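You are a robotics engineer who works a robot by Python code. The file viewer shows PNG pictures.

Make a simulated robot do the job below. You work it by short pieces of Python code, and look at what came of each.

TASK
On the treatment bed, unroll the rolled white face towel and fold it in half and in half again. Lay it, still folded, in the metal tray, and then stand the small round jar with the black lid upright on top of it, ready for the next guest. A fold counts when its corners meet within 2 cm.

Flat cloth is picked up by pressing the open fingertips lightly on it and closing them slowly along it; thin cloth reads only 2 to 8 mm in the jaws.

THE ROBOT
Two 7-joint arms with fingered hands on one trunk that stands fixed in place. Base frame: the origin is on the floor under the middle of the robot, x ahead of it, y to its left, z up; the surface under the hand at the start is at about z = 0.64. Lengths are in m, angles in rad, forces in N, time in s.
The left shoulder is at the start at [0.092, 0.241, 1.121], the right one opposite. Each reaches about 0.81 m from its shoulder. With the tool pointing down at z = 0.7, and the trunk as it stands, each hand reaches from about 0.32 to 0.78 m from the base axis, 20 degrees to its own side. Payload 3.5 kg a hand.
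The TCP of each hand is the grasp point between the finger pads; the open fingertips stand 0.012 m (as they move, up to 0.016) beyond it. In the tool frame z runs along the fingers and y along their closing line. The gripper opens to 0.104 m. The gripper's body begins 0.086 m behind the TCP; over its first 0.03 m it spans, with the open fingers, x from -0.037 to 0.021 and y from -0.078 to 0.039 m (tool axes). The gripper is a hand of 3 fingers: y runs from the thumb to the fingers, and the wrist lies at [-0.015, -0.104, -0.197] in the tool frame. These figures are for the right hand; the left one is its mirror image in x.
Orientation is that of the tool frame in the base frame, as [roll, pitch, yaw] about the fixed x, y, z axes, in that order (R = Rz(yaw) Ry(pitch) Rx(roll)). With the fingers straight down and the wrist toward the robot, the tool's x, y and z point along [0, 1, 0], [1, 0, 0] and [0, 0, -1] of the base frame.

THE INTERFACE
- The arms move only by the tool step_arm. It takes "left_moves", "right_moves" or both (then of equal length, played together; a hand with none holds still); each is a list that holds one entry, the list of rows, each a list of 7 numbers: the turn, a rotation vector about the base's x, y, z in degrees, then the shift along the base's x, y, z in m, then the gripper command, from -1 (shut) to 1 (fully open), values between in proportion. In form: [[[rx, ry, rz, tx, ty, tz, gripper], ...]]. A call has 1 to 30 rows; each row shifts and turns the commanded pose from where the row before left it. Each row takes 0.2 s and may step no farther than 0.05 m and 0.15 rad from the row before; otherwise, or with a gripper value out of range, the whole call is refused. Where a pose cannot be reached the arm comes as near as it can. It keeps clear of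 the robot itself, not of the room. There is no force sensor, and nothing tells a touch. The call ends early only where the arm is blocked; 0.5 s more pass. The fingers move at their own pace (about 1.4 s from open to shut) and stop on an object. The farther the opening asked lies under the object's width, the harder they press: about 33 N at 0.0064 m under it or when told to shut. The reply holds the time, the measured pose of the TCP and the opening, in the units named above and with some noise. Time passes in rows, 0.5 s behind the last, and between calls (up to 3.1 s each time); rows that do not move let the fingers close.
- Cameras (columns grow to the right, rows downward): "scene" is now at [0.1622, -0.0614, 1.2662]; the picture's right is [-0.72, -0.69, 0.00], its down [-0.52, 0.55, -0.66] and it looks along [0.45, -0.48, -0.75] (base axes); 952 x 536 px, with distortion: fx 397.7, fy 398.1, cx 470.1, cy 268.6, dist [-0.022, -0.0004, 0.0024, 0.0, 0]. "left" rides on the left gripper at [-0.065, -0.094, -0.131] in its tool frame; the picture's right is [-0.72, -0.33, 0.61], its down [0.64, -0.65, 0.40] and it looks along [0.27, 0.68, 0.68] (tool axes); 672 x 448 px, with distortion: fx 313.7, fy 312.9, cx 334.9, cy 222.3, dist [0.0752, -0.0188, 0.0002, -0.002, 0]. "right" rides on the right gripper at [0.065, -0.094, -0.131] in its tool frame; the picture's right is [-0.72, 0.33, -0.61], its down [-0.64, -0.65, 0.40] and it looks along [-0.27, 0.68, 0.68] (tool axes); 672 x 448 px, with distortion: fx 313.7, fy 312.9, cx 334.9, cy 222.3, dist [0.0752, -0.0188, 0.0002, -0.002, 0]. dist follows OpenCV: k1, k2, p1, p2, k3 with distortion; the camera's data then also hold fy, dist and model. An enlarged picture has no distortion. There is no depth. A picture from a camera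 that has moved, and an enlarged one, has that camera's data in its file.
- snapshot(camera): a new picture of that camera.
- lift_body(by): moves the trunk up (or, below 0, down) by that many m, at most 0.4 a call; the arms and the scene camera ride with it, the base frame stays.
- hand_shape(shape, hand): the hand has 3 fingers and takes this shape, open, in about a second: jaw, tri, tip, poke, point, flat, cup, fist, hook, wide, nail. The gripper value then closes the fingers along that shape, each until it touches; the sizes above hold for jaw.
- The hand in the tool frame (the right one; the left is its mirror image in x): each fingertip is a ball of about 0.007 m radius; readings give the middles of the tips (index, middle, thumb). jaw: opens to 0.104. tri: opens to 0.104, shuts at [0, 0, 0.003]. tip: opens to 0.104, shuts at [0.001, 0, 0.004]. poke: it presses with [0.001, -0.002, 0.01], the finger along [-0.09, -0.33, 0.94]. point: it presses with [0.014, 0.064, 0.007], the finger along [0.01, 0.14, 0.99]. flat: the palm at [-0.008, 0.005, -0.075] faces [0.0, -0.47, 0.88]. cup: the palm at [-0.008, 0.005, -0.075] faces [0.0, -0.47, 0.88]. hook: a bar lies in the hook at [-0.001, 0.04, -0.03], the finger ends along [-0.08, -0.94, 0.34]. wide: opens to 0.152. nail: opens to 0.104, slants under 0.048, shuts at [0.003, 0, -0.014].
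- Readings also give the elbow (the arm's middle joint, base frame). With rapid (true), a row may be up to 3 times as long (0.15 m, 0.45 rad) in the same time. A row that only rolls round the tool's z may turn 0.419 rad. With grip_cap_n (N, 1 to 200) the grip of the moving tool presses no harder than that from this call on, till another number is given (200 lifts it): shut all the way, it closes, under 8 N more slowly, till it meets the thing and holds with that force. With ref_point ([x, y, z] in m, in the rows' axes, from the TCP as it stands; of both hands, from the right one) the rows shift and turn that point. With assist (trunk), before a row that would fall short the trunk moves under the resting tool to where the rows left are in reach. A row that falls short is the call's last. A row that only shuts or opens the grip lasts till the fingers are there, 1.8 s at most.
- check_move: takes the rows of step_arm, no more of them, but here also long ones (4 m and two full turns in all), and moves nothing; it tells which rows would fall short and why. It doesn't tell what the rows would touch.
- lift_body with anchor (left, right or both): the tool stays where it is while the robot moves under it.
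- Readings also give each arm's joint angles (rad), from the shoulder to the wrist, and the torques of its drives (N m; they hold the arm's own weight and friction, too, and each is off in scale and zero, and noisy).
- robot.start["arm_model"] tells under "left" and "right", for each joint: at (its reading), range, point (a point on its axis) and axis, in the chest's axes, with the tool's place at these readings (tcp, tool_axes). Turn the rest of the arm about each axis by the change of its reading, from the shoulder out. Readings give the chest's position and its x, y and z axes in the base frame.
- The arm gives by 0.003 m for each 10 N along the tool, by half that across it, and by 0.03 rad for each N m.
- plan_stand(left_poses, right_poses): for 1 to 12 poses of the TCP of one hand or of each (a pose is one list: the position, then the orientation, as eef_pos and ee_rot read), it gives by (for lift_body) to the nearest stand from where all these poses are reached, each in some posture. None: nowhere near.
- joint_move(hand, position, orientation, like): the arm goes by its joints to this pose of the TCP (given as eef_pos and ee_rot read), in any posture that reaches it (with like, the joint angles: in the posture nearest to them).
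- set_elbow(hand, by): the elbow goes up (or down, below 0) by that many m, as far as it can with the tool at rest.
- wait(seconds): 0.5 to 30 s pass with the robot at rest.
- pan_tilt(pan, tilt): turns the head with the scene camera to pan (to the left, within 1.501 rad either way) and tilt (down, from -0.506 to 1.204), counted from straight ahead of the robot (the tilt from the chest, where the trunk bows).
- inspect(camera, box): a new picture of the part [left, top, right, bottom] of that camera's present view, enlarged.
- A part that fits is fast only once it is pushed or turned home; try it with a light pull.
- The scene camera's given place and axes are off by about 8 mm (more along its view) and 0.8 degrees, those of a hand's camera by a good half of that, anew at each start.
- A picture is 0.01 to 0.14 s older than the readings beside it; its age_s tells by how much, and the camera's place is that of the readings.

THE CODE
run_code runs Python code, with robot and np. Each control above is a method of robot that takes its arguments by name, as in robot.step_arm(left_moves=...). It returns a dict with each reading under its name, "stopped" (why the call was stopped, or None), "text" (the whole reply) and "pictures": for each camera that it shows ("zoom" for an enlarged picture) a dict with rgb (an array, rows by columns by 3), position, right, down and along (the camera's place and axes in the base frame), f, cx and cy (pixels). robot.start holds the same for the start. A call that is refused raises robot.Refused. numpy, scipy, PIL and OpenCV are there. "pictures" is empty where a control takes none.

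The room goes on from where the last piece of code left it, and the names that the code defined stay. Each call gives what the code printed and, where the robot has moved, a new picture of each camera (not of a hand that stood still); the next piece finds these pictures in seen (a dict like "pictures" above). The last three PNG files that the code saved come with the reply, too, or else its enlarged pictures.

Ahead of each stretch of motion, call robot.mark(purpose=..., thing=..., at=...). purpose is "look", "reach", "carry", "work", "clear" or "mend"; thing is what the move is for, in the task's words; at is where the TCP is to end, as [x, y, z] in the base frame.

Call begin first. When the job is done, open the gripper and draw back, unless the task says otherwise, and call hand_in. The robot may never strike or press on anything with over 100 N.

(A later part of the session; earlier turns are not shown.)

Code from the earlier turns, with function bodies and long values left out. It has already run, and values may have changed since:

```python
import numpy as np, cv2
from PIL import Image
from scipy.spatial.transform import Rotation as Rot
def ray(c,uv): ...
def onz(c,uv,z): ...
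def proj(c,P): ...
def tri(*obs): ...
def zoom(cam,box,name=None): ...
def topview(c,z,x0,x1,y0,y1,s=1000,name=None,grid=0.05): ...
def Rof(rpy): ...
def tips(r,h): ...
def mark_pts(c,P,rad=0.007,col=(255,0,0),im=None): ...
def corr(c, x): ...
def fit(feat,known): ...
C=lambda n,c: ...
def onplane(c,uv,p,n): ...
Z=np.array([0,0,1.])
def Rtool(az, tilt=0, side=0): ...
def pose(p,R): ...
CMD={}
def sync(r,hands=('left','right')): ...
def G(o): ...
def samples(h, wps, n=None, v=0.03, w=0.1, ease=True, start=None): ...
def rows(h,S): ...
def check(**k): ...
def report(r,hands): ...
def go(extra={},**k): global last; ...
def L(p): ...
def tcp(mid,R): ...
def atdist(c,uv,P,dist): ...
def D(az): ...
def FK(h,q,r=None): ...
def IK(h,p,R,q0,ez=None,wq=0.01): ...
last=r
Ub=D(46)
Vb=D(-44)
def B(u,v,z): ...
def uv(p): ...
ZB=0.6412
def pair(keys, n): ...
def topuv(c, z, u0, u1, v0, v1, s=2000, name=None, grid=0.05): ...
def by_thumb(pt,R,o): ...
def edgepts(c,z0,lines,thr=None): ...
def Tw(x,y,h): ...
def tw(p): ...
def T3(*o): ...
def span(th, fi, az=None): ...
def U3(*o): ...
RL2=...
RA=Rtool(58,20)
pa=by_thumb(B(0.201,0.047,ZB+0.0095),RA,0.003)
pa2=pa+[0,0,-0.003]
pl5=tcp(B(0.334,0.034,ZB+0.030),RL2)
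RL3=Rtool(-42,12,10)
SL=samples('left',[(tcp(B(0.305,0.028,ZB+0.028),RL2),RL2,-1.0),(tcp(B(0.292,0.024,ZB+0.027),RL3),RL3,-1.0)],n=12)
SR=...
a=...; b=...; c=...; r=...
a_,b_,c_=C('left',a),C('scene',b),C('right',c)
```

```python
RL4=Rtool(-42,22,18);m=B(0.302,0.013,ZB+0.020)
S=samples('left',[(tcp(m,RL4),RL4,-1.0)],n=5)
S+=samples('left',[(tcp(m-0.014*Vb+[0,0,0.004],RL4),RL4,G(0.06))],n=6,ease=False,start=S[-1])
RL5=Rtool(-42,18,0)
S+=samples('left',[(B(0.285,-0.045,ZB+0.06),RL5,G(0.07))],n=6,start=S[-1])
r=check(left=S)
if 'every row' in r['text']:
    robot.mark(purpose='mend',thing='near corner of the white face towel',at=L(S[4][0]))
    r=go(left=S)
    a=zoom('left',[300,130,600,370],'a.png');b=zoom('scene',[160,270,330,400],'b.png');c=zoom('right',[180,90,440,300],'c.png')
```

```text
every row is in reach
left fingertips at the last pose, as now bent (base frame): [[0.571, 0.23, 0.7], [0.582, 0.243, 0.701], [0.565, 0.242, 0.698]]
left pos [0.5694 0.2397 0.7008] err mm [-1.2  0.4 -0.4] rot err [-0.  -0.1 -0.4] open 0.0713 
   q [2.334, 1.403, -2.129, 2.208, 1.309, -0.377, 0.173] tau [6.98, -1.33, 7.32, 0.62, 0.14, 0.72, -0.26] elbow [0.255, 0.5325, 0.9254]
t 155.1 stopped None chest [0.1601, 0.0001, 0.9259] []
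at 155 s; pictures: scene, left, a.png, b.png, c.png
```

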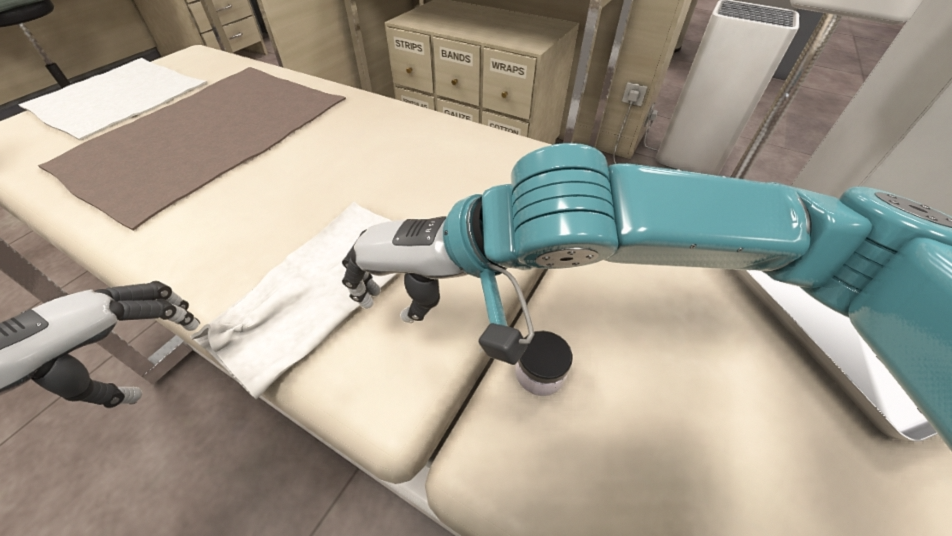

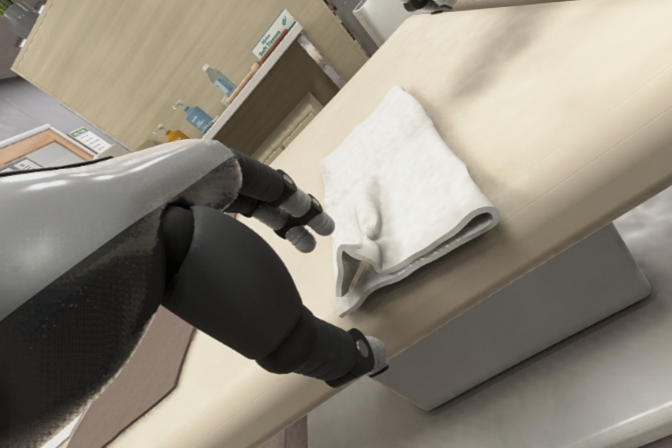

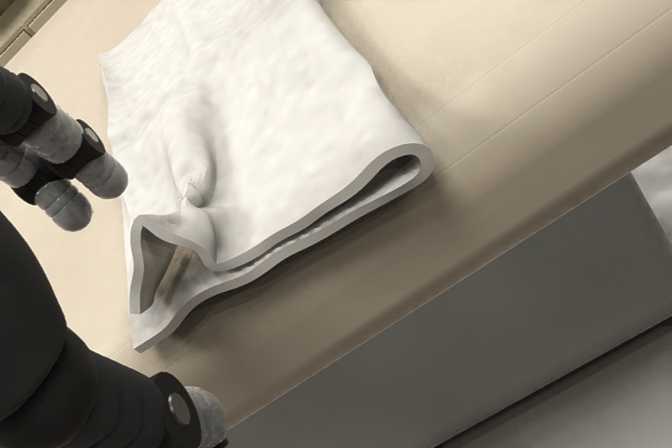

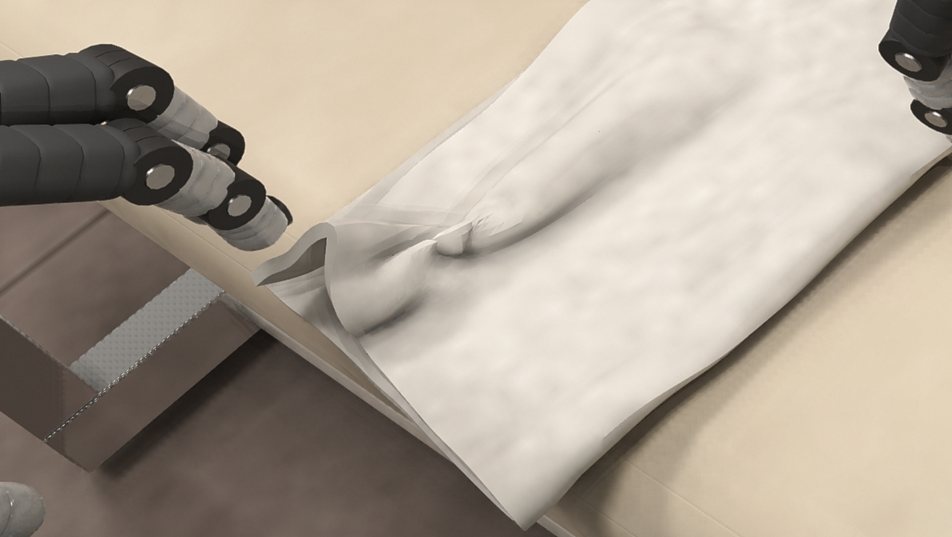

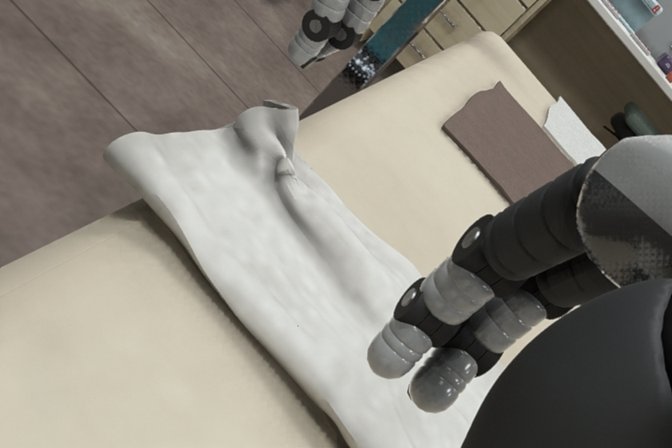

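```python
S10=dict(seen)
a2=C('left',zoom('left',[320,225,410,325],'a.png'));b2=C('scene',zoom('scene',[180,310,250,365],'b.png'));c2=C('right',zoom('right',[270,115,330,185],'c.png'))
```

```text
at 155 s; pictures: a.png, b.png, c.png
```

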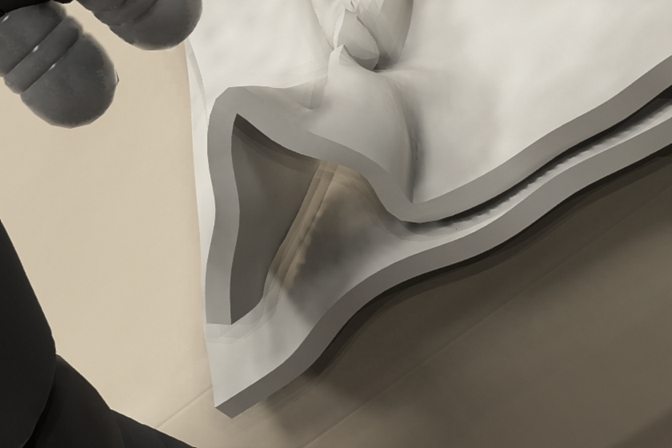

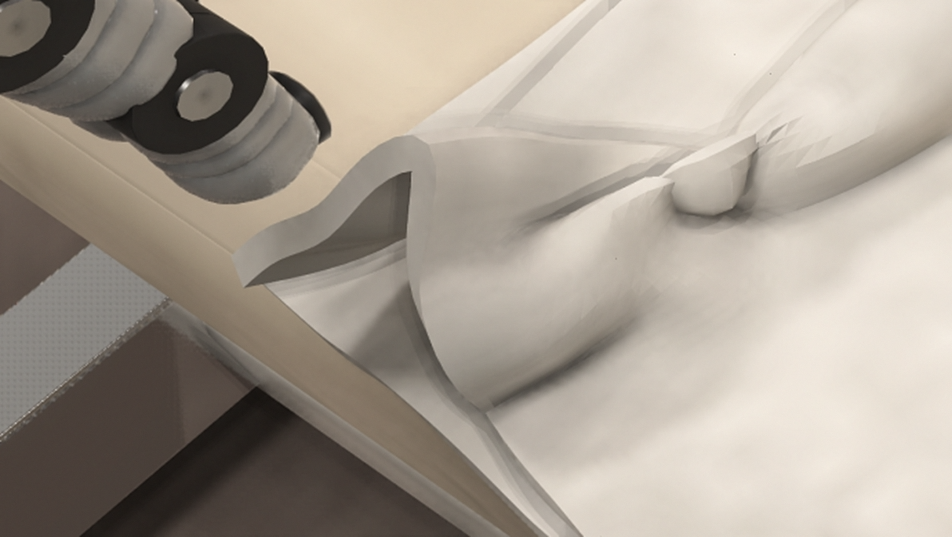

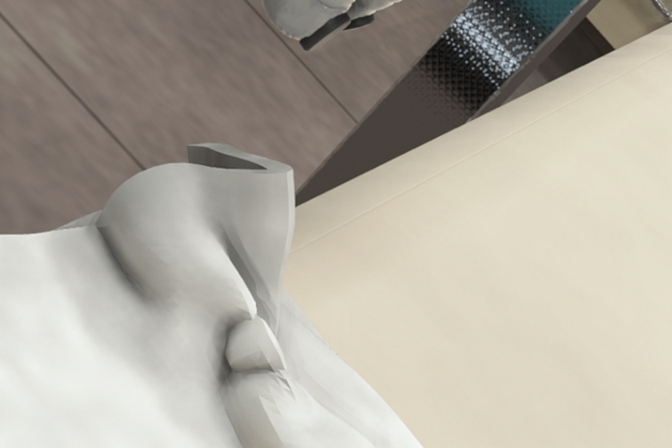

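```python
print('tip outer',U3((a2,(206,321)),(b2,(233,256)),(c2,(189,145))))
print('tip inner',U3((a2,(231,324)),(b2,(246,287))))
print('crest',U3((a2,(230,88)),(b2,(412,136)),(c2,(292,168))))
print('valley',U3((a2,(413,204)),(b2,(490,405)),(c2,(100,226))))
print('knot',U3((a2,(343,47)),(b2,(668,179)),(c2,(255,315))))
print('K2',uv(onz(a2,(217,406),ZB+0.003)),uv(onz(a2,(217,406),ZB-0.002)))
a_,b_,c_=C('left',a),C('scene',b),C('right',c)
print('fold near',U3((a_,(435,160)),(b_,(527,530)),(c_,(104,155))))
rr=C('right',seen['right']) if 'right' in seen else C('right',robot.snapshot(camera='right')['pictures']['right'])
ll=C('left',seen['left']);sc=C('scene',seen['scene'])
print('far corner',U3((ll,(321,161)),(sc,(356,202))),'fold far',U3((ll,(397,86)),(rr,(424,419))))
zoom('scene',[320,185,400,240],'a.png');zoom('left',[300,70,480,220],'b.png');topuv(sc,ZB+0.011,0.1,0.4,-0.05,0.35,s=2000,name='c.png');
```

```text
tip outer (array([ 0.3155, -0.0098,  0.0198]), [0.0005, 0.0014, 0.0018])
tip inner (array([ 0.3134, -0.0102,  0.0171]), [0.0003, 0.0003])
crest (array([0.2896, 0.0091, 0.0413]), [0.0019, 0.0009, 0.001])
valley (array([ 0.2787, -0.0064,  0.0119]), [0.0014, 0.0007, 0.0011])
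knot (array([0.2756, 0.0235, 0.0238]), [0.0013, 0.0005, 0.0011])
K2 [ 0.3293 -0.008   0.003 ] [ 0.3332 -0.0023 -0.002 ]
fold near (array([ 0.1971, -0.0223,  0.0033]), [0.0013, 0.0007, 0.001])
far corner (array([0.3123, 0.2881, 0.0113]), [0.001, 0.001]) fold far (array([0.1613, 0.2777, 0.0114]), [0.0018, 0.0018])
at 155 s; pictures: a.png, b.png, c.png
```

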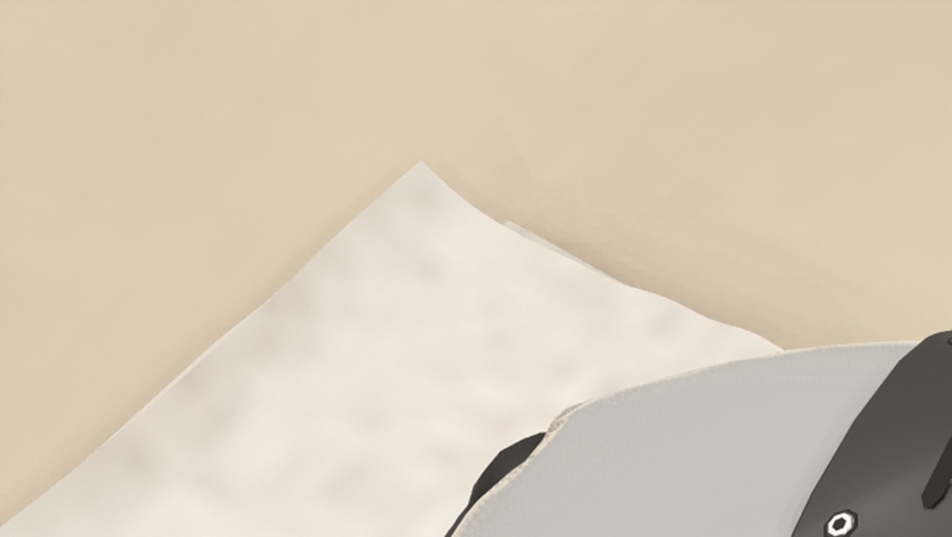

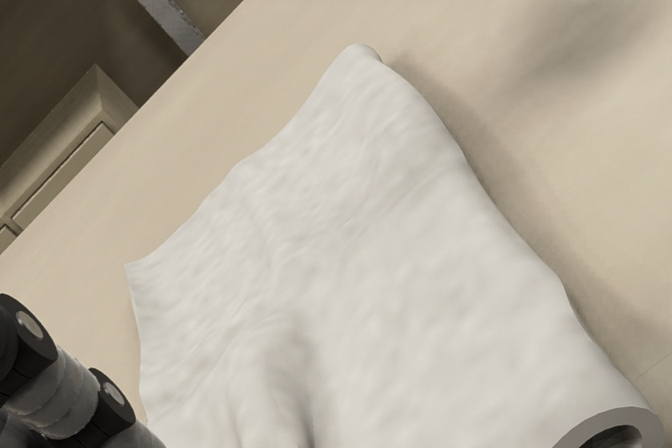

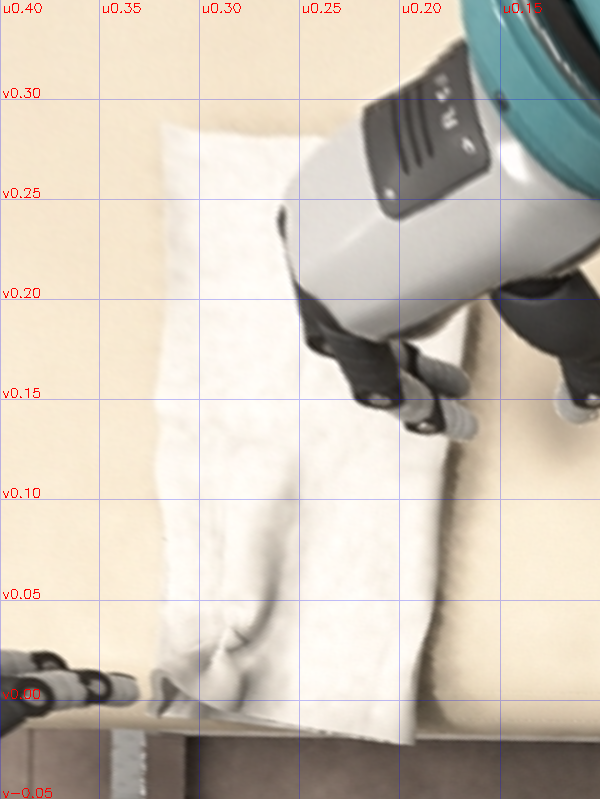

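```python
S0=C('scene',robot.snapshot(camera='scene')['pictures']['scene'])
L0=C('left',robot.snapshot(camera='left')['pictures']['left'])
R0=C('right',robot.snapshot(camera='right')['pictures']['right'])
Image.fromarray(S0['rgb']).save('s0.png')
Image.fromarray(L0['rgb']).resize((1344,896),Image.LANCZOS).save('l0.png')
Image.fromarray(R0['rgb']).resize((1344,896),Image.LANCZOS).save('r0.png')
print(S0['position'],L0['position'],R0['position'])
print(proj(S0,np.array([B(0.197,-0.022,ZB),B(0.161,0.278,ZB),B(0.312,0.288,ZB),B(0.33,-0.006,ZB)])))
```

```text
[ 0.2926 -0.0216  1.0656] [0.4259 0.2813 0.7934] [ 0.4218 -0.0654  0.8309]
[[257.5409 400.6325]
 [431.7979 243.3522]
 [357.9371 207.9888]
 [193.6659 338.6711]]
at 155 s; pictures: s0.png, l0.png, r0.png
```

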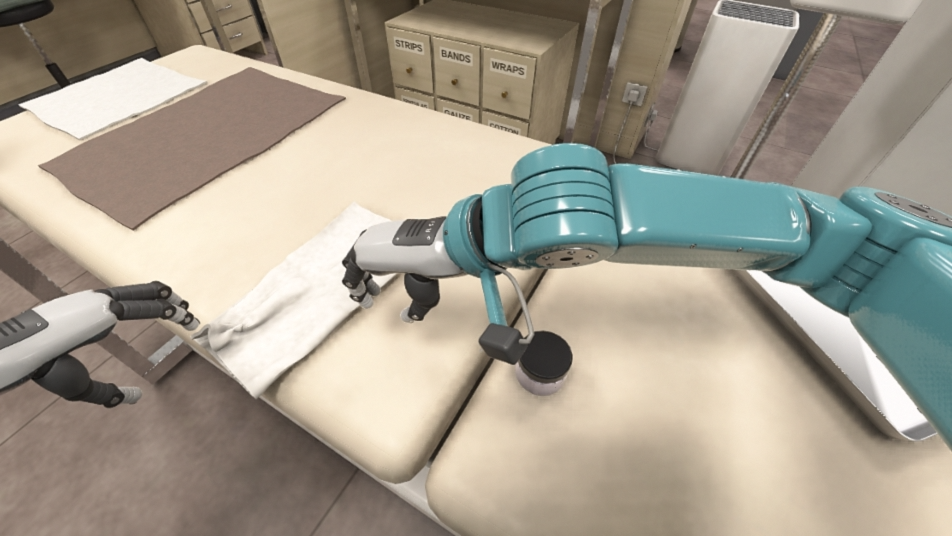

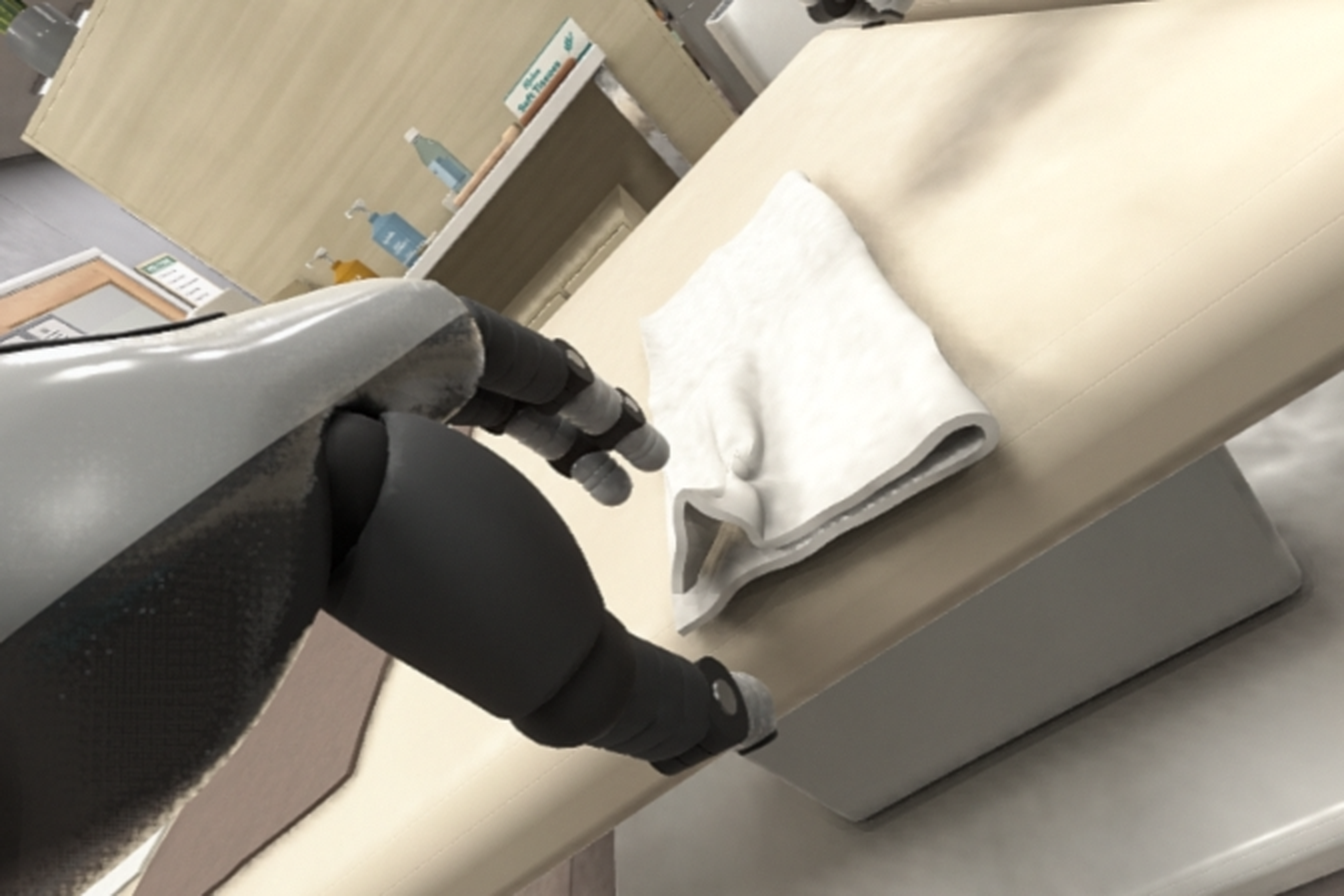

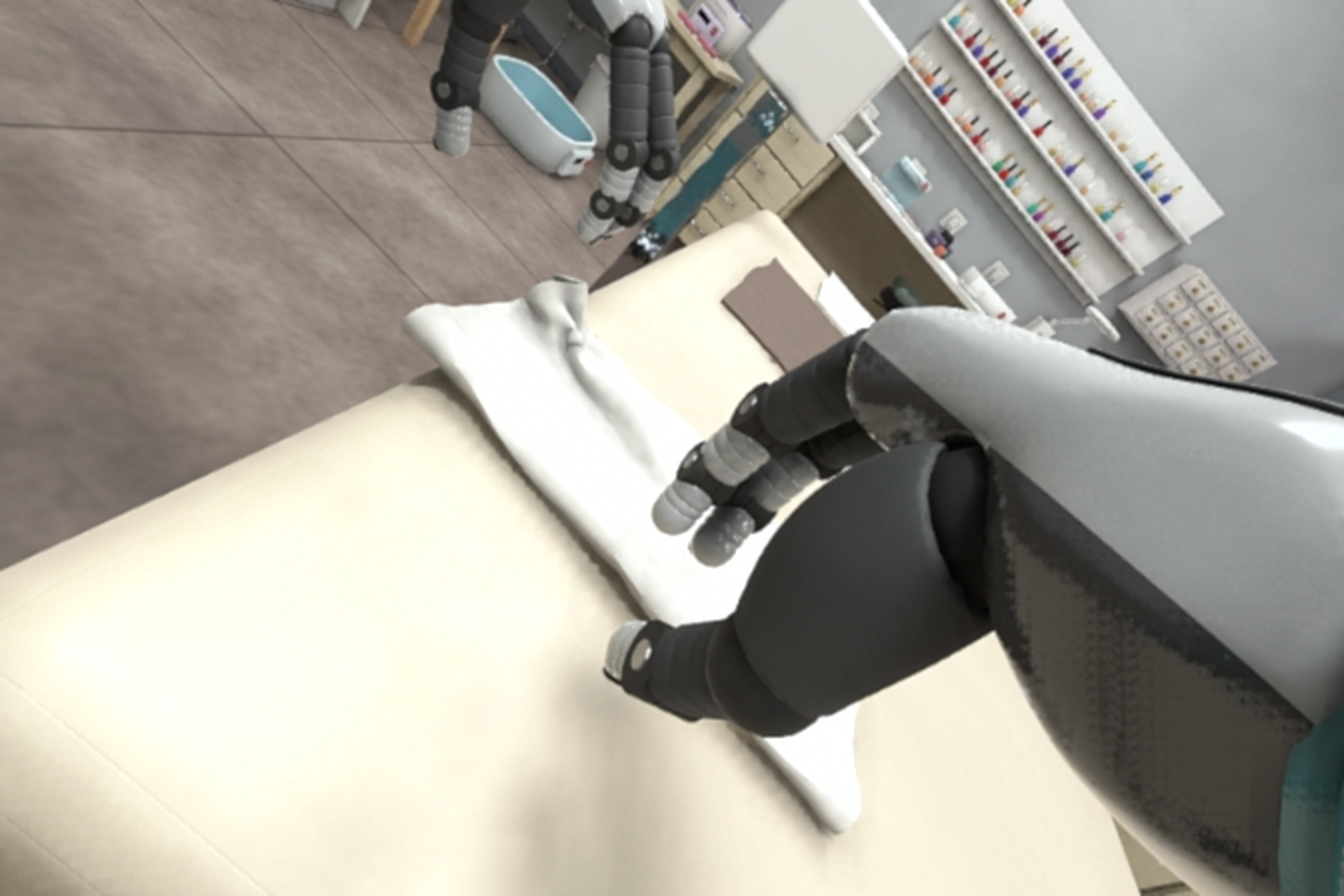

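```python
zl=C('left',zoom('left',[300,170,510,330],'zl.png'))
zs=C('scene',zoom('scene',[170,290,290,410],'zs.png'))
zr=C('right',zoom('right',[190,120,340,240],'zr.png'))
print(zl['rgb'].shape,zs['rgb'].shape,zr['rgb'].shape)
```

```text
(448, 672, 3) (537, 952, 3) (448, 672, 3)
at 155 s; pictures: zl.png, zs.png, zr.png
```

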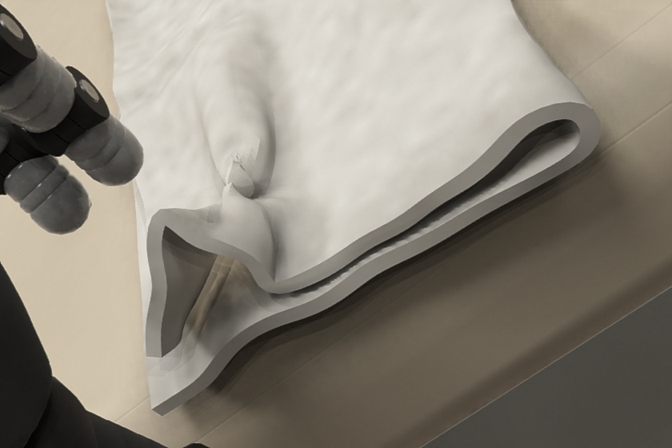

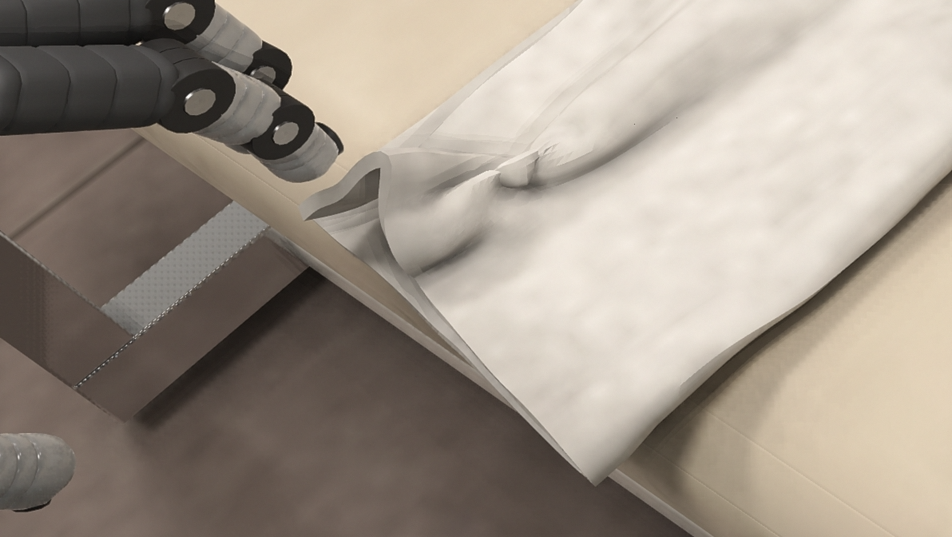

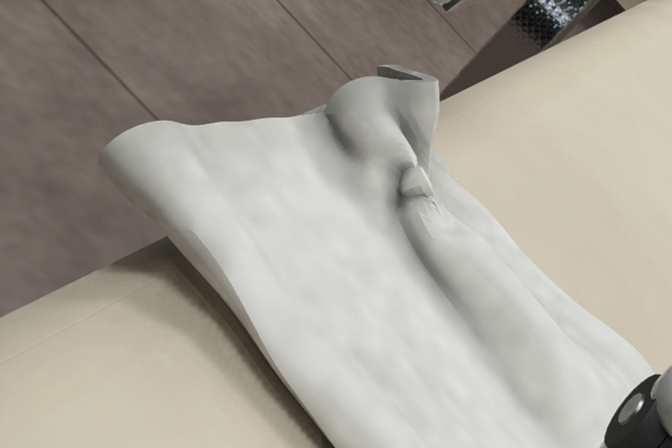

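```python
def trypath(h,keys,q0,verbose=True):
    q=np.array(q0);out=[]
    for p,R in keys:
        q,e,el=IK(h,p,R,q)
        pp,RR_,pts=FK(h,q);ea=np.degrees(Rot.from_matrix(RR_@R.T).magnitude())
        out.append((q,e,ea))
        if verbose: print('   ',np.round(q,2),'err %.4f %.1f'%(e,ea),'elbow',np.round(el,2),'wrist',np.round(pts[5],3))
    return out
for h,side,t0,t1 in [('left',0,25,-5),('left',35,25,-20),('left',45,25,-25),('left',55,25,-30),('right',40,25,-40),('right',55,25,-45)]:
    print(h,side,t0,t1)
    keys=[(B(0.255,0.0,ZB+0.012),Rtool(-44,t0,side)),(B(0.25,0.05,ZB+0.09),Rtool(-44,t0*0.6+t1*0.4,side)),(B(0.245,0.14,ZB+0.13),Rtool(-44,t0*0.3+t1*0.7,side)),(B(0.24,0.22,ZB+0.09),Rtool(-44,t1,side)),(B(0.235,0.262,ZB+0.04),Rtool(-44,t1,side))]
    trypath(h,keys,last[h+'_joint angles'])
```

```text
left 0 25 -5
    [ 1.69  1.27 -1.66  2.16  0.6  -0.26  0.71] err 0.0000 0.0 elbow [0.29 0.52 0.87] wrist [0.465 0.321 0.788]
    [ 2.02  1.04 -1.61  2.08  1.21 -0.7   0.43] err 0.0000 0.0 elbow [0.36 0.49 0.91] wrist [0.52 0.26 0.9 ]
    [ 2.14  0.65 -1.57  1.68  1.44 -0.94  0.33] err 0.0000 0.0 elbow [0.43 0.4  0.94] wrist [0.602 0.175 0.961]
    [ 2.08  0.25 -1.58  1.13  1.54 -1.04  0.12] err 0.0000 0.0 elbow [0.48 0.29 0.93] wrist [0.678 0.094 0.937]
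    [ 1.98  0.05 -1.58  0.79  1.56 -0.97 -0.03] err 0.0000 0.0 elbow [0.48 0.23 0.9 ] wrist [0.705 0.061 0.887]
left 35 25 -20
    [ 1.71  1.05 -1.9   2.4  -0.32 -1.14  1.13] err 0.0000 0.0 elbow [0.34 0.49 0.85] wrist [0.392 0.23  0.763]
    [ 2.08  0.79 -1.74  2.3   0.54 -1.31  0.77] err 0.0000 0.0 elbow [0.41 0.44 0.92] wrist [0.455 0.162 0.887]
    [ 2.18  0.41 -1.63  1.79  0.94 -1.38  0.46] err 0.0000 0.0 elbow [0.46 0.34 0.96] wrist [0.545 0.068 0.952]
    [ 2.1   0.   -1.65  1.11  1.07 -1.36  0.1 ] err 0.0000 0.0 elbow [0.48 0.21 0.93] wrist [ 0.631 -0.022  0.927]
    [ 1.99 -0.22 -1.68  0.69  1.05 -1.22 -0.03] err 0.0000 0.0 elbow [0.47 0.15 0.9 ] wrist [ 0.658 -0.055  0.877]
left 45 25 -25
    [ 1.68  0.93 -1.97  2.39 -0.44 -1.39  1.09] err 0.0000 0.0 elbow [0.36 0.47 0.84] wrist [0.379 0.204 0.745]
    [ 2.02  0.7  -1.74  2.32  0.41 -1.51  0.71] err 0.0000 0.0 elbow [0.43 0.41 0.91] wrist [0.441 0.137 0.872]
    [ 2.12  0.35 -1.61  1.8   0.8  -1.53  0.38] err 0.0000 0.0 elbow [0.47 0.32 0.94] wrist [0.531 0.043 0.937]
    [ 2.05 -0.06 -1.63  1.09  0.92 -1.46  0.01] err 0.0000 0.0 elbow [0.48 0.19 0.92] wrist [ 0.618 -0.048  0.911]
    [ 1.95 -0.3  -1.67  0.63  0.89 -1.27 -0.12] err 0.0000 0.0 elbow [0.46 0.12 0.89] wrist [ 0.645 -0.081  0.861]
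left 55 25 -30
    [ 1.66  0.8  -2.04  2.34 -0.54 -1.62  1.03] err 0.0000 0.0 elbow [0.39 0.44 0.82] wrist [0.37  0.179 0.723]
    [ 1.95  0.62 -1.75  2.31  0.26 -1.68  0.63] err 0.0000 0.0 elbow [0.44 0.39 0.89] wrist [0.429 0.115 0.851]
    [ 2.06  0.29 -1.6   1.81  0.66 -1.65  0.28] err 0.0000 0.0 elbow [0.48 0.3  0.93] wrist [0.518 0.022 0.918]
    [ 2.01 -0.11 -1.63  1.09  0.77 -1.53 -0.1 ] err 0.0000 0.0 elbow [0.47 0.18 0.91] wrist [ 0.604 -0.068  0.892]
    [ 1.9  -0.36 -1.67  0.59  0.74 -1.31 -0.21] err 0.0000 0.0 elbow [0.45 0.11 0.88] wrist [ 0.631 -0.101  0.842]
right 40 25 -40
    [ 1.29 -0.39 -1.57  1.29 -0.44 -1.83  2.24] err 0.0058 1.9 elbow [ 0.38 -0.1   0.74] wrist [0.375 0.181 0.737]
    [ 1.36 -0.29 -1.13  1.58 -0.14 -1.88  2.1 ] err 0.0000 0.0 elbow [ 0.41 -0.13  0.75] wrist [0.445 0.119 0.874]
    [ 1.42 -0.17 -0.73  1.59  0.18 -1.83  1.96] err 0.0000 0.0 elbow [ 0.43 -0.17  0.77] wrist [0.545 0.016 0.94 ]
    [ 1.4  -0.08 -0.45  1.35  0.44 -1.67  1.81] err 0.0000 0.0 elbow [ 0.44 -0.2   0.76] wrist [ 0.642 -0.084  0.907]
    [ 1.37 -0.02 -0.42  1.21  0.47 -1.52  1.69] err 0.0000 0.0 elbow [ 0.43 -0.22  0.75] wrist [ 0.668 -0.117  0.857]
right 55 25 -45
    [ 1.24 -0.31 -1.64  1.33 -0.6  -1.71  2.44] err 0.0000 0.0 elbow [ 0.37 -0.12  0.72] wrist [0.365 0.159 0.7  ]
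    [ 1.29 -0.17 -1.21  1.71 -0.25 -1.72  2.32] err 0.0000 0.0 elbow [ 0.4  -0.16  0.73] wrist [0.425 0.094 0.837]
    [ 1.32 -0.06 -0.81  1.75  0.14 -1.66  2.21] err 0.0000 0.0 elbow [ 0.42 -0.2   0.74] wrist [ 0.518 -0.003  0.906]
    [ 1.28  0.02 -0.51  1.54  0.47 -1.5   2.09] err 0.0000 0.0 elbow [ 0.41 -0.23  0.73] wrist [ 0.61  -0.098  0.876]
    [ 1.24  0.08 -0.48  1.4   0.52 -1.34  1.97] err 0.0000 0.0 elbow [ 0.41 -0.25  0.72] wrist [ 0.637 -0.131  0.826]
at 155 s; pictures: none, as the robot has not moved
```

```python
print('crest',U3((zl,(158,214)),(zs,(380,156))))
print('crest r',U3((zl,(158,214)),(zs,(380,156)),(zr,(436,80))))
print('knot',U3((zl,(238,165)),(zs,(535,158))))
print('K4',U3((zl,(153,355)),(zs,(305,215))))
print('valley',U3((zl,(275,287)),(zs,(411,275))))
print('crease end',U3((zl,(597,125)),(zs,(597,483))))
print('shoulder',U3((zl,(240,253)),(zs,(384,222))))
# near edge of top layer, bottom layer
for px in [(330,265),(400,222),(450,185),(520,125),(570,108)]:
    o,d=ray(zl,px)
    # closest approach to the scene rays along the edge
    best=None
    for t in np.linspace(0,1,101):
        q=np.array([411,275])*(1-t)+np.array([597,483])*t
        P,er=tri((zl,px),(zs,q))
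        if best is None or er[0]<best[1]: best=(uv(P),er[0])
    print(px,best)
for px in [(160,412),(205,380),(250,338),(310,315),(350,282),(450,235),(520,192)]:
    print(px,[np.round(uv(onz(zl,px,ZB+h)),3) for h in (0,-0.005)])
```

```text
crest (array([0.2904, 0.0086, 0.0398]), [0.0006, 0.0006])
crest r (array([0.2905, 0.0087, 0.0404]), [0.0011, 0.0001, 0.001])
knot (array([0.2726, 0.0323, 0.0206]), [0.0005, 0.0005])
K4 (array([ 0.3148, -0.0091,  0.018 ]), [0.0002, 0.0002])
valley (array([ 0.2801, -0.0066,  0.0101]), [0.0011, 0.0011])
crease end (array([ 0.1973, -0.0217,  0.003 ]), [0.0006, 0.0006])
shoulder (array([ 0.282 , -0.0028,  0.0252]), [0.0039, 0.0039])
(330, 265) (array([ 0.2647, -0.0093,  0.0063]), 0.0002)
(400, 222) (array([ 0.2439, -0.013 ,  0.0069]), 0.0002)
(450, 185) (array([ 0.2291, -0.0156,  0.0089]), 0.0001)
(520, 125) (array([ 0.2088, -0.0191,  0.0133]), 0.0001)
(570, 108) (array([ 0.1988, -0.0209,  0.0101]), 0.0001)
(160, 412) [array([ 0.329, -0.008,  0.   ]), array([ 0.333, -0.002, -0.005])]
(205, 380) [array([ 0.313, -0.008,  0.   ]), array([ 0.316, -0.003, -0.005])]
(250, 338) [array([ 0.296, -0.006,  0.   ]), array([ 0.298, -0.   , -0.005])]
(310, 315) [array([ 0.277, -0.013,  0.   ]), array([ 0.279, -0.007, -0.005])]
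(350, 282) [array([ 0.264, -0.012,  0.   ]), array([ 0.265, -0.006, -0.005])]
(450, 235) [array([ 0.237, -0.019,  0.   ]), array([ 0.237, -0.014, -0.005])]
(520, 192) [array([ 0.218, -0.022,  0.   ]), array([ 0.218, -0.017, -0.005])]
at 155 s; pictures: none, as the robot has not moved
```

```python
def by_fing(pt,R,o,hand='left'):
    return np.array(pt)-R@np.array([0.0025 if hand=='left' else -0.0025,o/2+0.0065,0.0045])
Rp=Rtool(-48,20)
p1=by_fing(B(0.290,0.014,ZB+0.050),Rp,0.07);p2=by_fing(B(0.2915,0.010,ZB+0.032),Rp,0.07);p3=by_fing(B(0.293,0.007,ZB+0.0195),Rp,0.07)
S=samples('left',[(p1,Rp,G(0.07)),(p2,Rp,G(0.07)),(p3,Rp,G(0.07))],n=9)
S+= [S[-1]]*2
r=check(left=S)
if 'every row' in r['text']:
    robot.mark(purpose='work',thing='white face towel: press the raised corner flat',at=L(p3))
    r=go(left=S,extra=dict(grip_cap_n=12))
    print([uv(t) for t in tips(r,'left')])
    zl=C('left',zoom('left',[230,150,500,330],'zl.png'))
    zs=C('scene',zoom('scene',[170,290,290,410],'zs.png'))
```

```text
every row is in reach
left fingertips at the last pose, as now bent (base frame): [[0.605, 0.204, 0.66], [0.618, 0.215, 0.661], [0.557, 0.267, 0.633]]
left pos [0.5835 0.2374 0.6498] err mm [-1.1  0.  -0.9] rot err [ 0.2  0.3 -0. ] open 0.0717 
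   q [2.152, 1.307, -2.129, 2.04, 1.751, -0.187, -0.394] tau [7.78, -0.55, 6.8, 0.49, 0.16, 0.62, -0.24] elbow [0.2803, 0.5263, 0.9137]
t 157.4 stopped None chest [0.1601, 0.0001, 0.9259] []
[array([0.2832, 0.0064, 0.0191]), array([0.3007, 0.0072, 0.0186]), array([ 0.2947, -0.0737, -0.0085])]
at 157 s; pictures: scene, left, zl.png, zs.png
```

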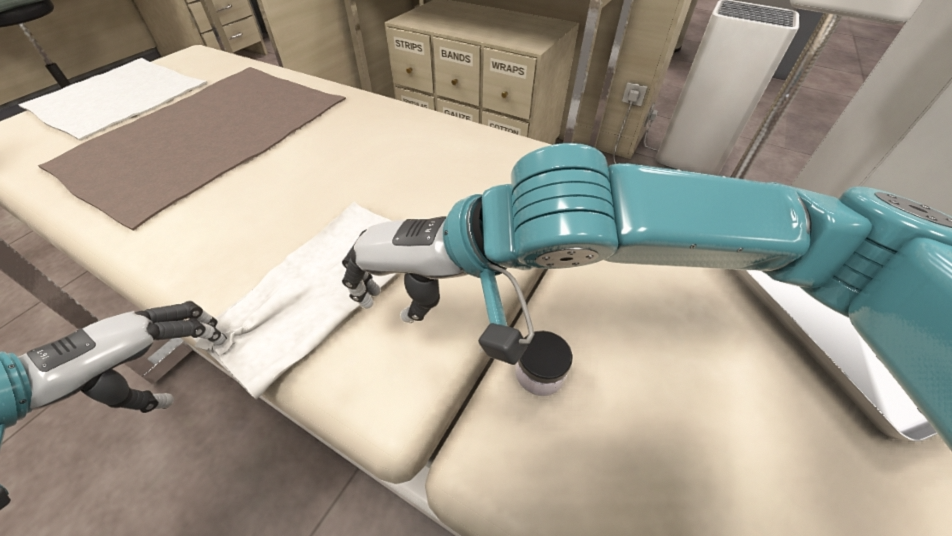

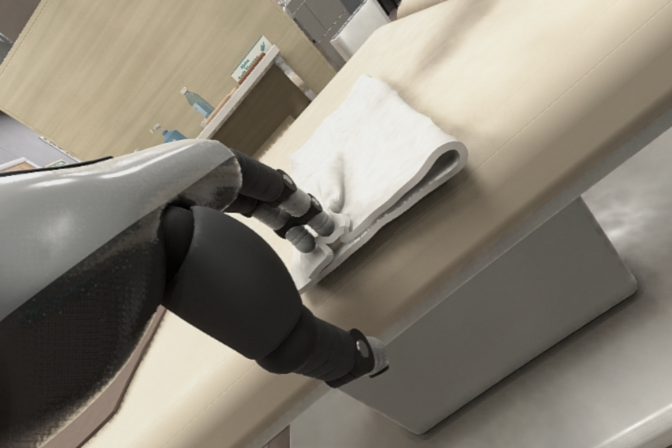

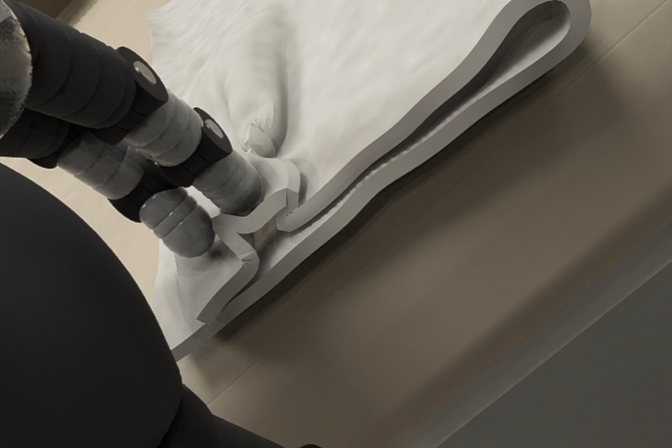

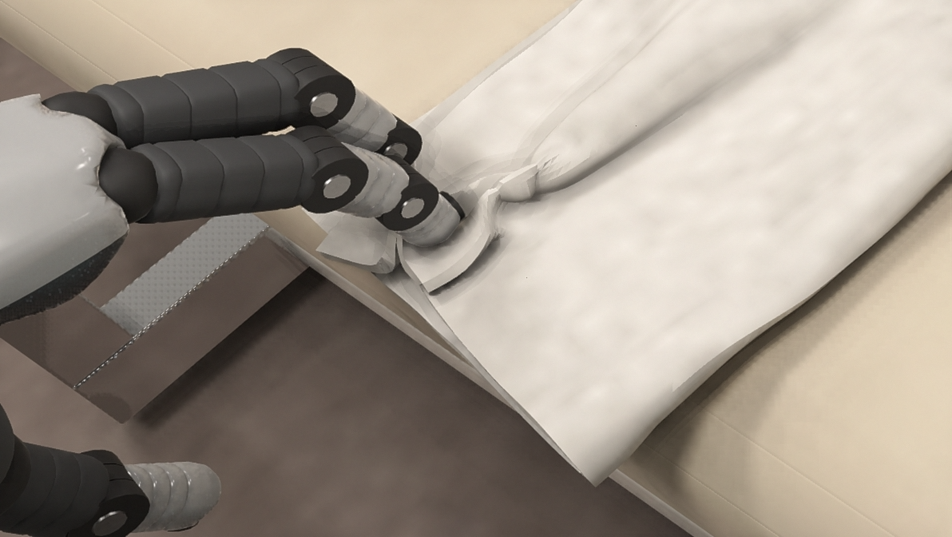

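```python
print('K4',U3((zl,(203,320)),(zs,(320,247))))
print('K2',U3((zl,(176,357)),(zs,(304,212))))
print('outer knee',U3((zl,(250,262)),(zs,(392,268))))
print('inner knee',U3((zl,(293,195)),(zs,(430,290))))
print('knot',U3((zl,(255,130)),(zs,(535,172))))
print('crease end',U3((zl,(590,15)),(zs,(597,483))))
zr=C('right',zoom('right',[220,120,320,200],'zr.png'))
zl2=C('left',zoom('left',[280,195,380,295],'zl.png'))
```

```text
K4 (array([ 0.3142, -0.0119,  0.0053]), [0.0004, 0.0004])
K2 (array([ 0.3308, -0.0065,  0.0006]), [0.0017, 0.0017])
outer knee (array([ 0.2951, -0.0061,  0.0039]), [0.0012, 0.0012])
inner knee (array([ 0.2747, -0.0064,  0.0098]), [0.0008, 0.0008])
knot (array([0.276 , 0.0311, 0.0145]), [0.0006, 0.0006])
crease end (array([ 0.1994, -0.0211,  0.0004]), [0.0002, 0.0002])
at 157 s; pictures: zr.png, zl.png
```

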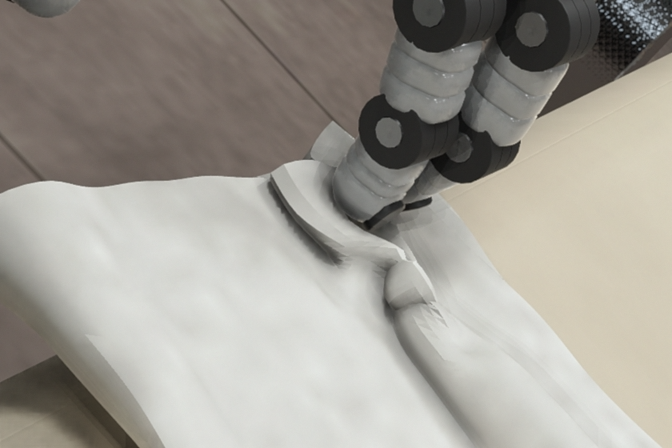

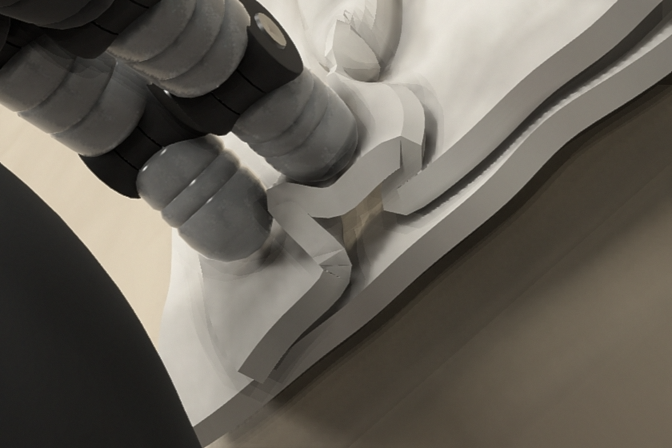

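```python
Ra=Rtool(50,6)
pa=tcp(B(0.214,0.020,ZB+0.0115),Ra)
S=samples('right',[(B(0.185,0.045,ZB+0.065),Rtool(52,9),G(0.014)),(pa+0.025*Z-0.002*Ub,Ra,G(0.008)),(pa,Ra,G(0.008))],n=12)
r=check(right=S)
if 'every row' in r['text']:
    robot.mark(purpose='reach',thing='white face towel: hold it down near the crease',at=L(pa))
    r=go(right=S)
    print([uv(t) for t in tips(r,'right')])
    p4=by_fing(B(0.306,0.006,ZB+0.0205),Rp,0.07)
    S=samples('left',[(p4,Rp,G(0.07))],n=6)
    robot.mark(purpose='work',thing='white face towel: stroke the top corner out onto the bottom corner',at=L(p4))
    r=go(left=S)
    print([uv(t) for t in tips(r,'left')])
    zl=C('left',zoom('left',[270,180,410,310],'zl.png'))
    zs=C('scene',zoom('scene',[170,290,290,410],'zs.png'))
```

```text
every row is in reach
right fingertips at the last pose, as now bent (base frame): [[0.577, 0.164, 0.654], [0.59, 0.153, 0.654], [0.554, 0.125, 0.651]]
right pos [0.5674 0.1438 0.6571] err mm [-0.4  1.   0.9] rot err [0.4 0.  0. ] open 0.0067 
   q [1.66, 0.087, -1.419, 1.677, 0.726, -1.127, 0.74] tau [11.84, -2.63, 5.17, 1.34, -0.11, 0.17, 0.05] elbow [0.4616, -0.24, 0.8082]
t 160.3 stopped None chest [0.1606, -0.0, 0.9262] []
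[array([0.2238, 0.0122, 0.0136]), array([0.2265, 0.0286, 0.0136]), array([0.2062, 0.0204, 0.0117])]
left pos [0.5901 0.2483 0.6516] err mm [-2.8  0.9 -0.1] rot err [ 0.2  0.3 -0. ] open 0.0715 
   q [2.096, 1.319, -2.046, 1.998, 1.913, -0.232, -0.569] tau [8.18, 0.2, 6.76, 0.41, 0.19, 0.72, -0.22] elbow [0.2804, 0.5255, 0.9111]
t 162.2 stopped None chest [0.1607, -0.0, 0.9261] []
[array([0.2956, 0.0036, 0.0209]), array([0.3132, 0.0044, 0.0204]), array([ 0.3071, -0.0765, -0.0067])]
at 162 s; pictures: scene, right, left, zl.png, zs.png
```

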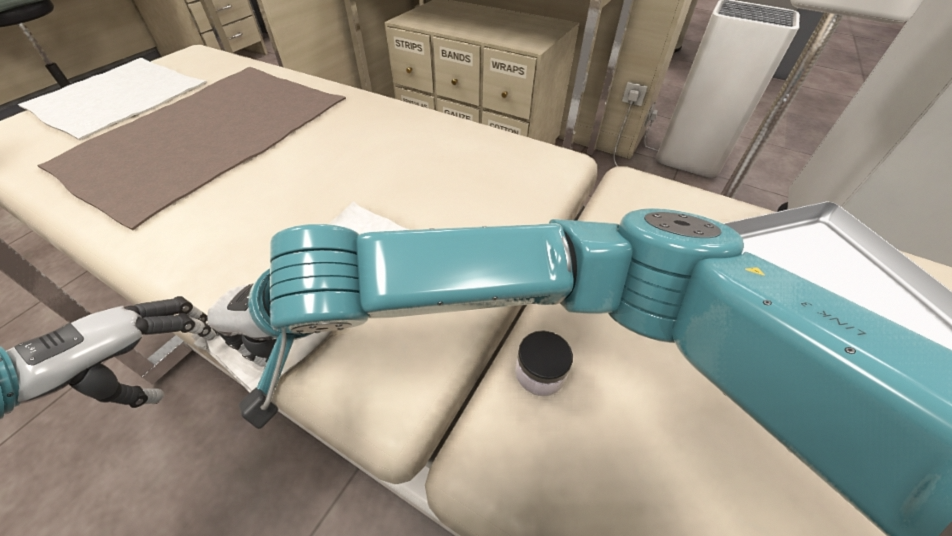

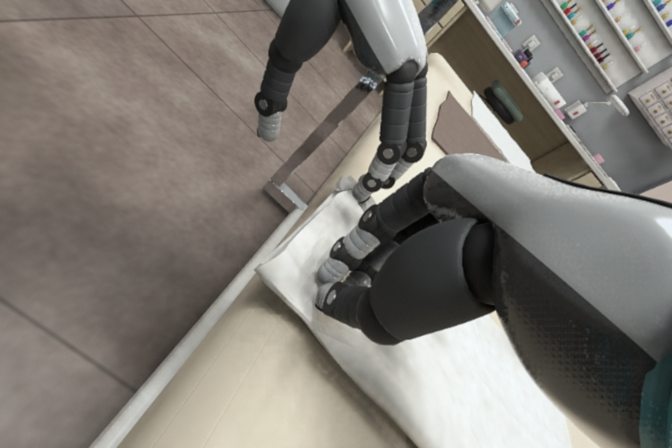

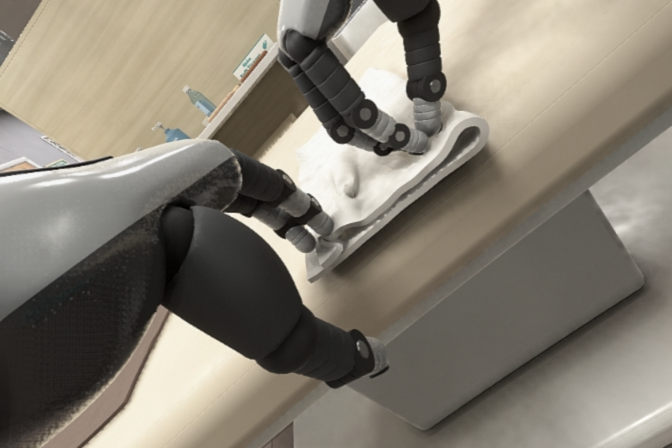

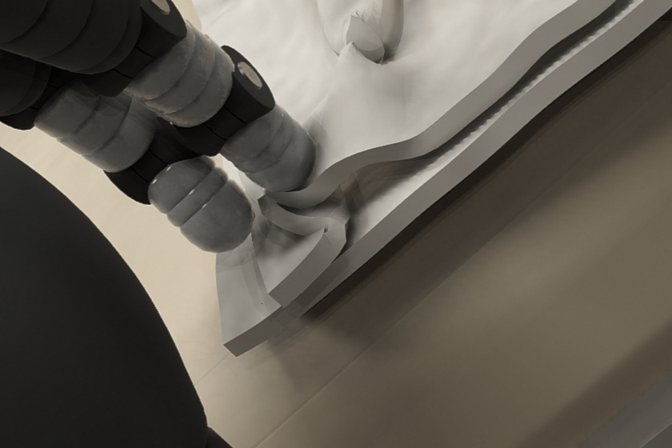

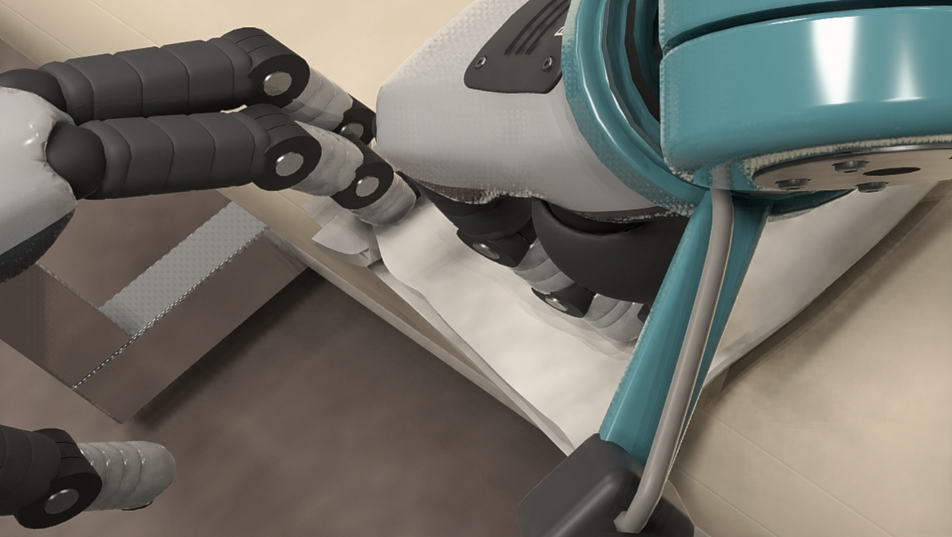

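```python
print('K4',U3((zl,(275,300)),(zs,(314,238))))
print('K2',U3((zl,(230,350)),(zs,(304,212))))
print('lower knee',U3((zl,(340,232)),(zs,(372,262))))
print('upper knee',U3((zl,(263,205)),(zs,(372,228))))
zr=C('right',zoom('right',[300,140,400,230],'zr.png'))
zs2=C('scene',zoom('scene',[185,320,235,365],'zs.png'))
```

```text
K4 (array([ 0.3175, -0.0106,  0.0054]), [0.0003, 0.0003])
K2 (array([ 0.3327, -0.0059,  0.001 ]), [0.0004, 0.0004])
lower knee (array([ 0.2998, -0.0073,  0.004 ]), [0.0006, 0.0006])
upper knee (array([ 0.3047, -0.0012,  0.0134]), [0.004, 0.004])
at 162 s; pictures: zr.png, zs.png
```

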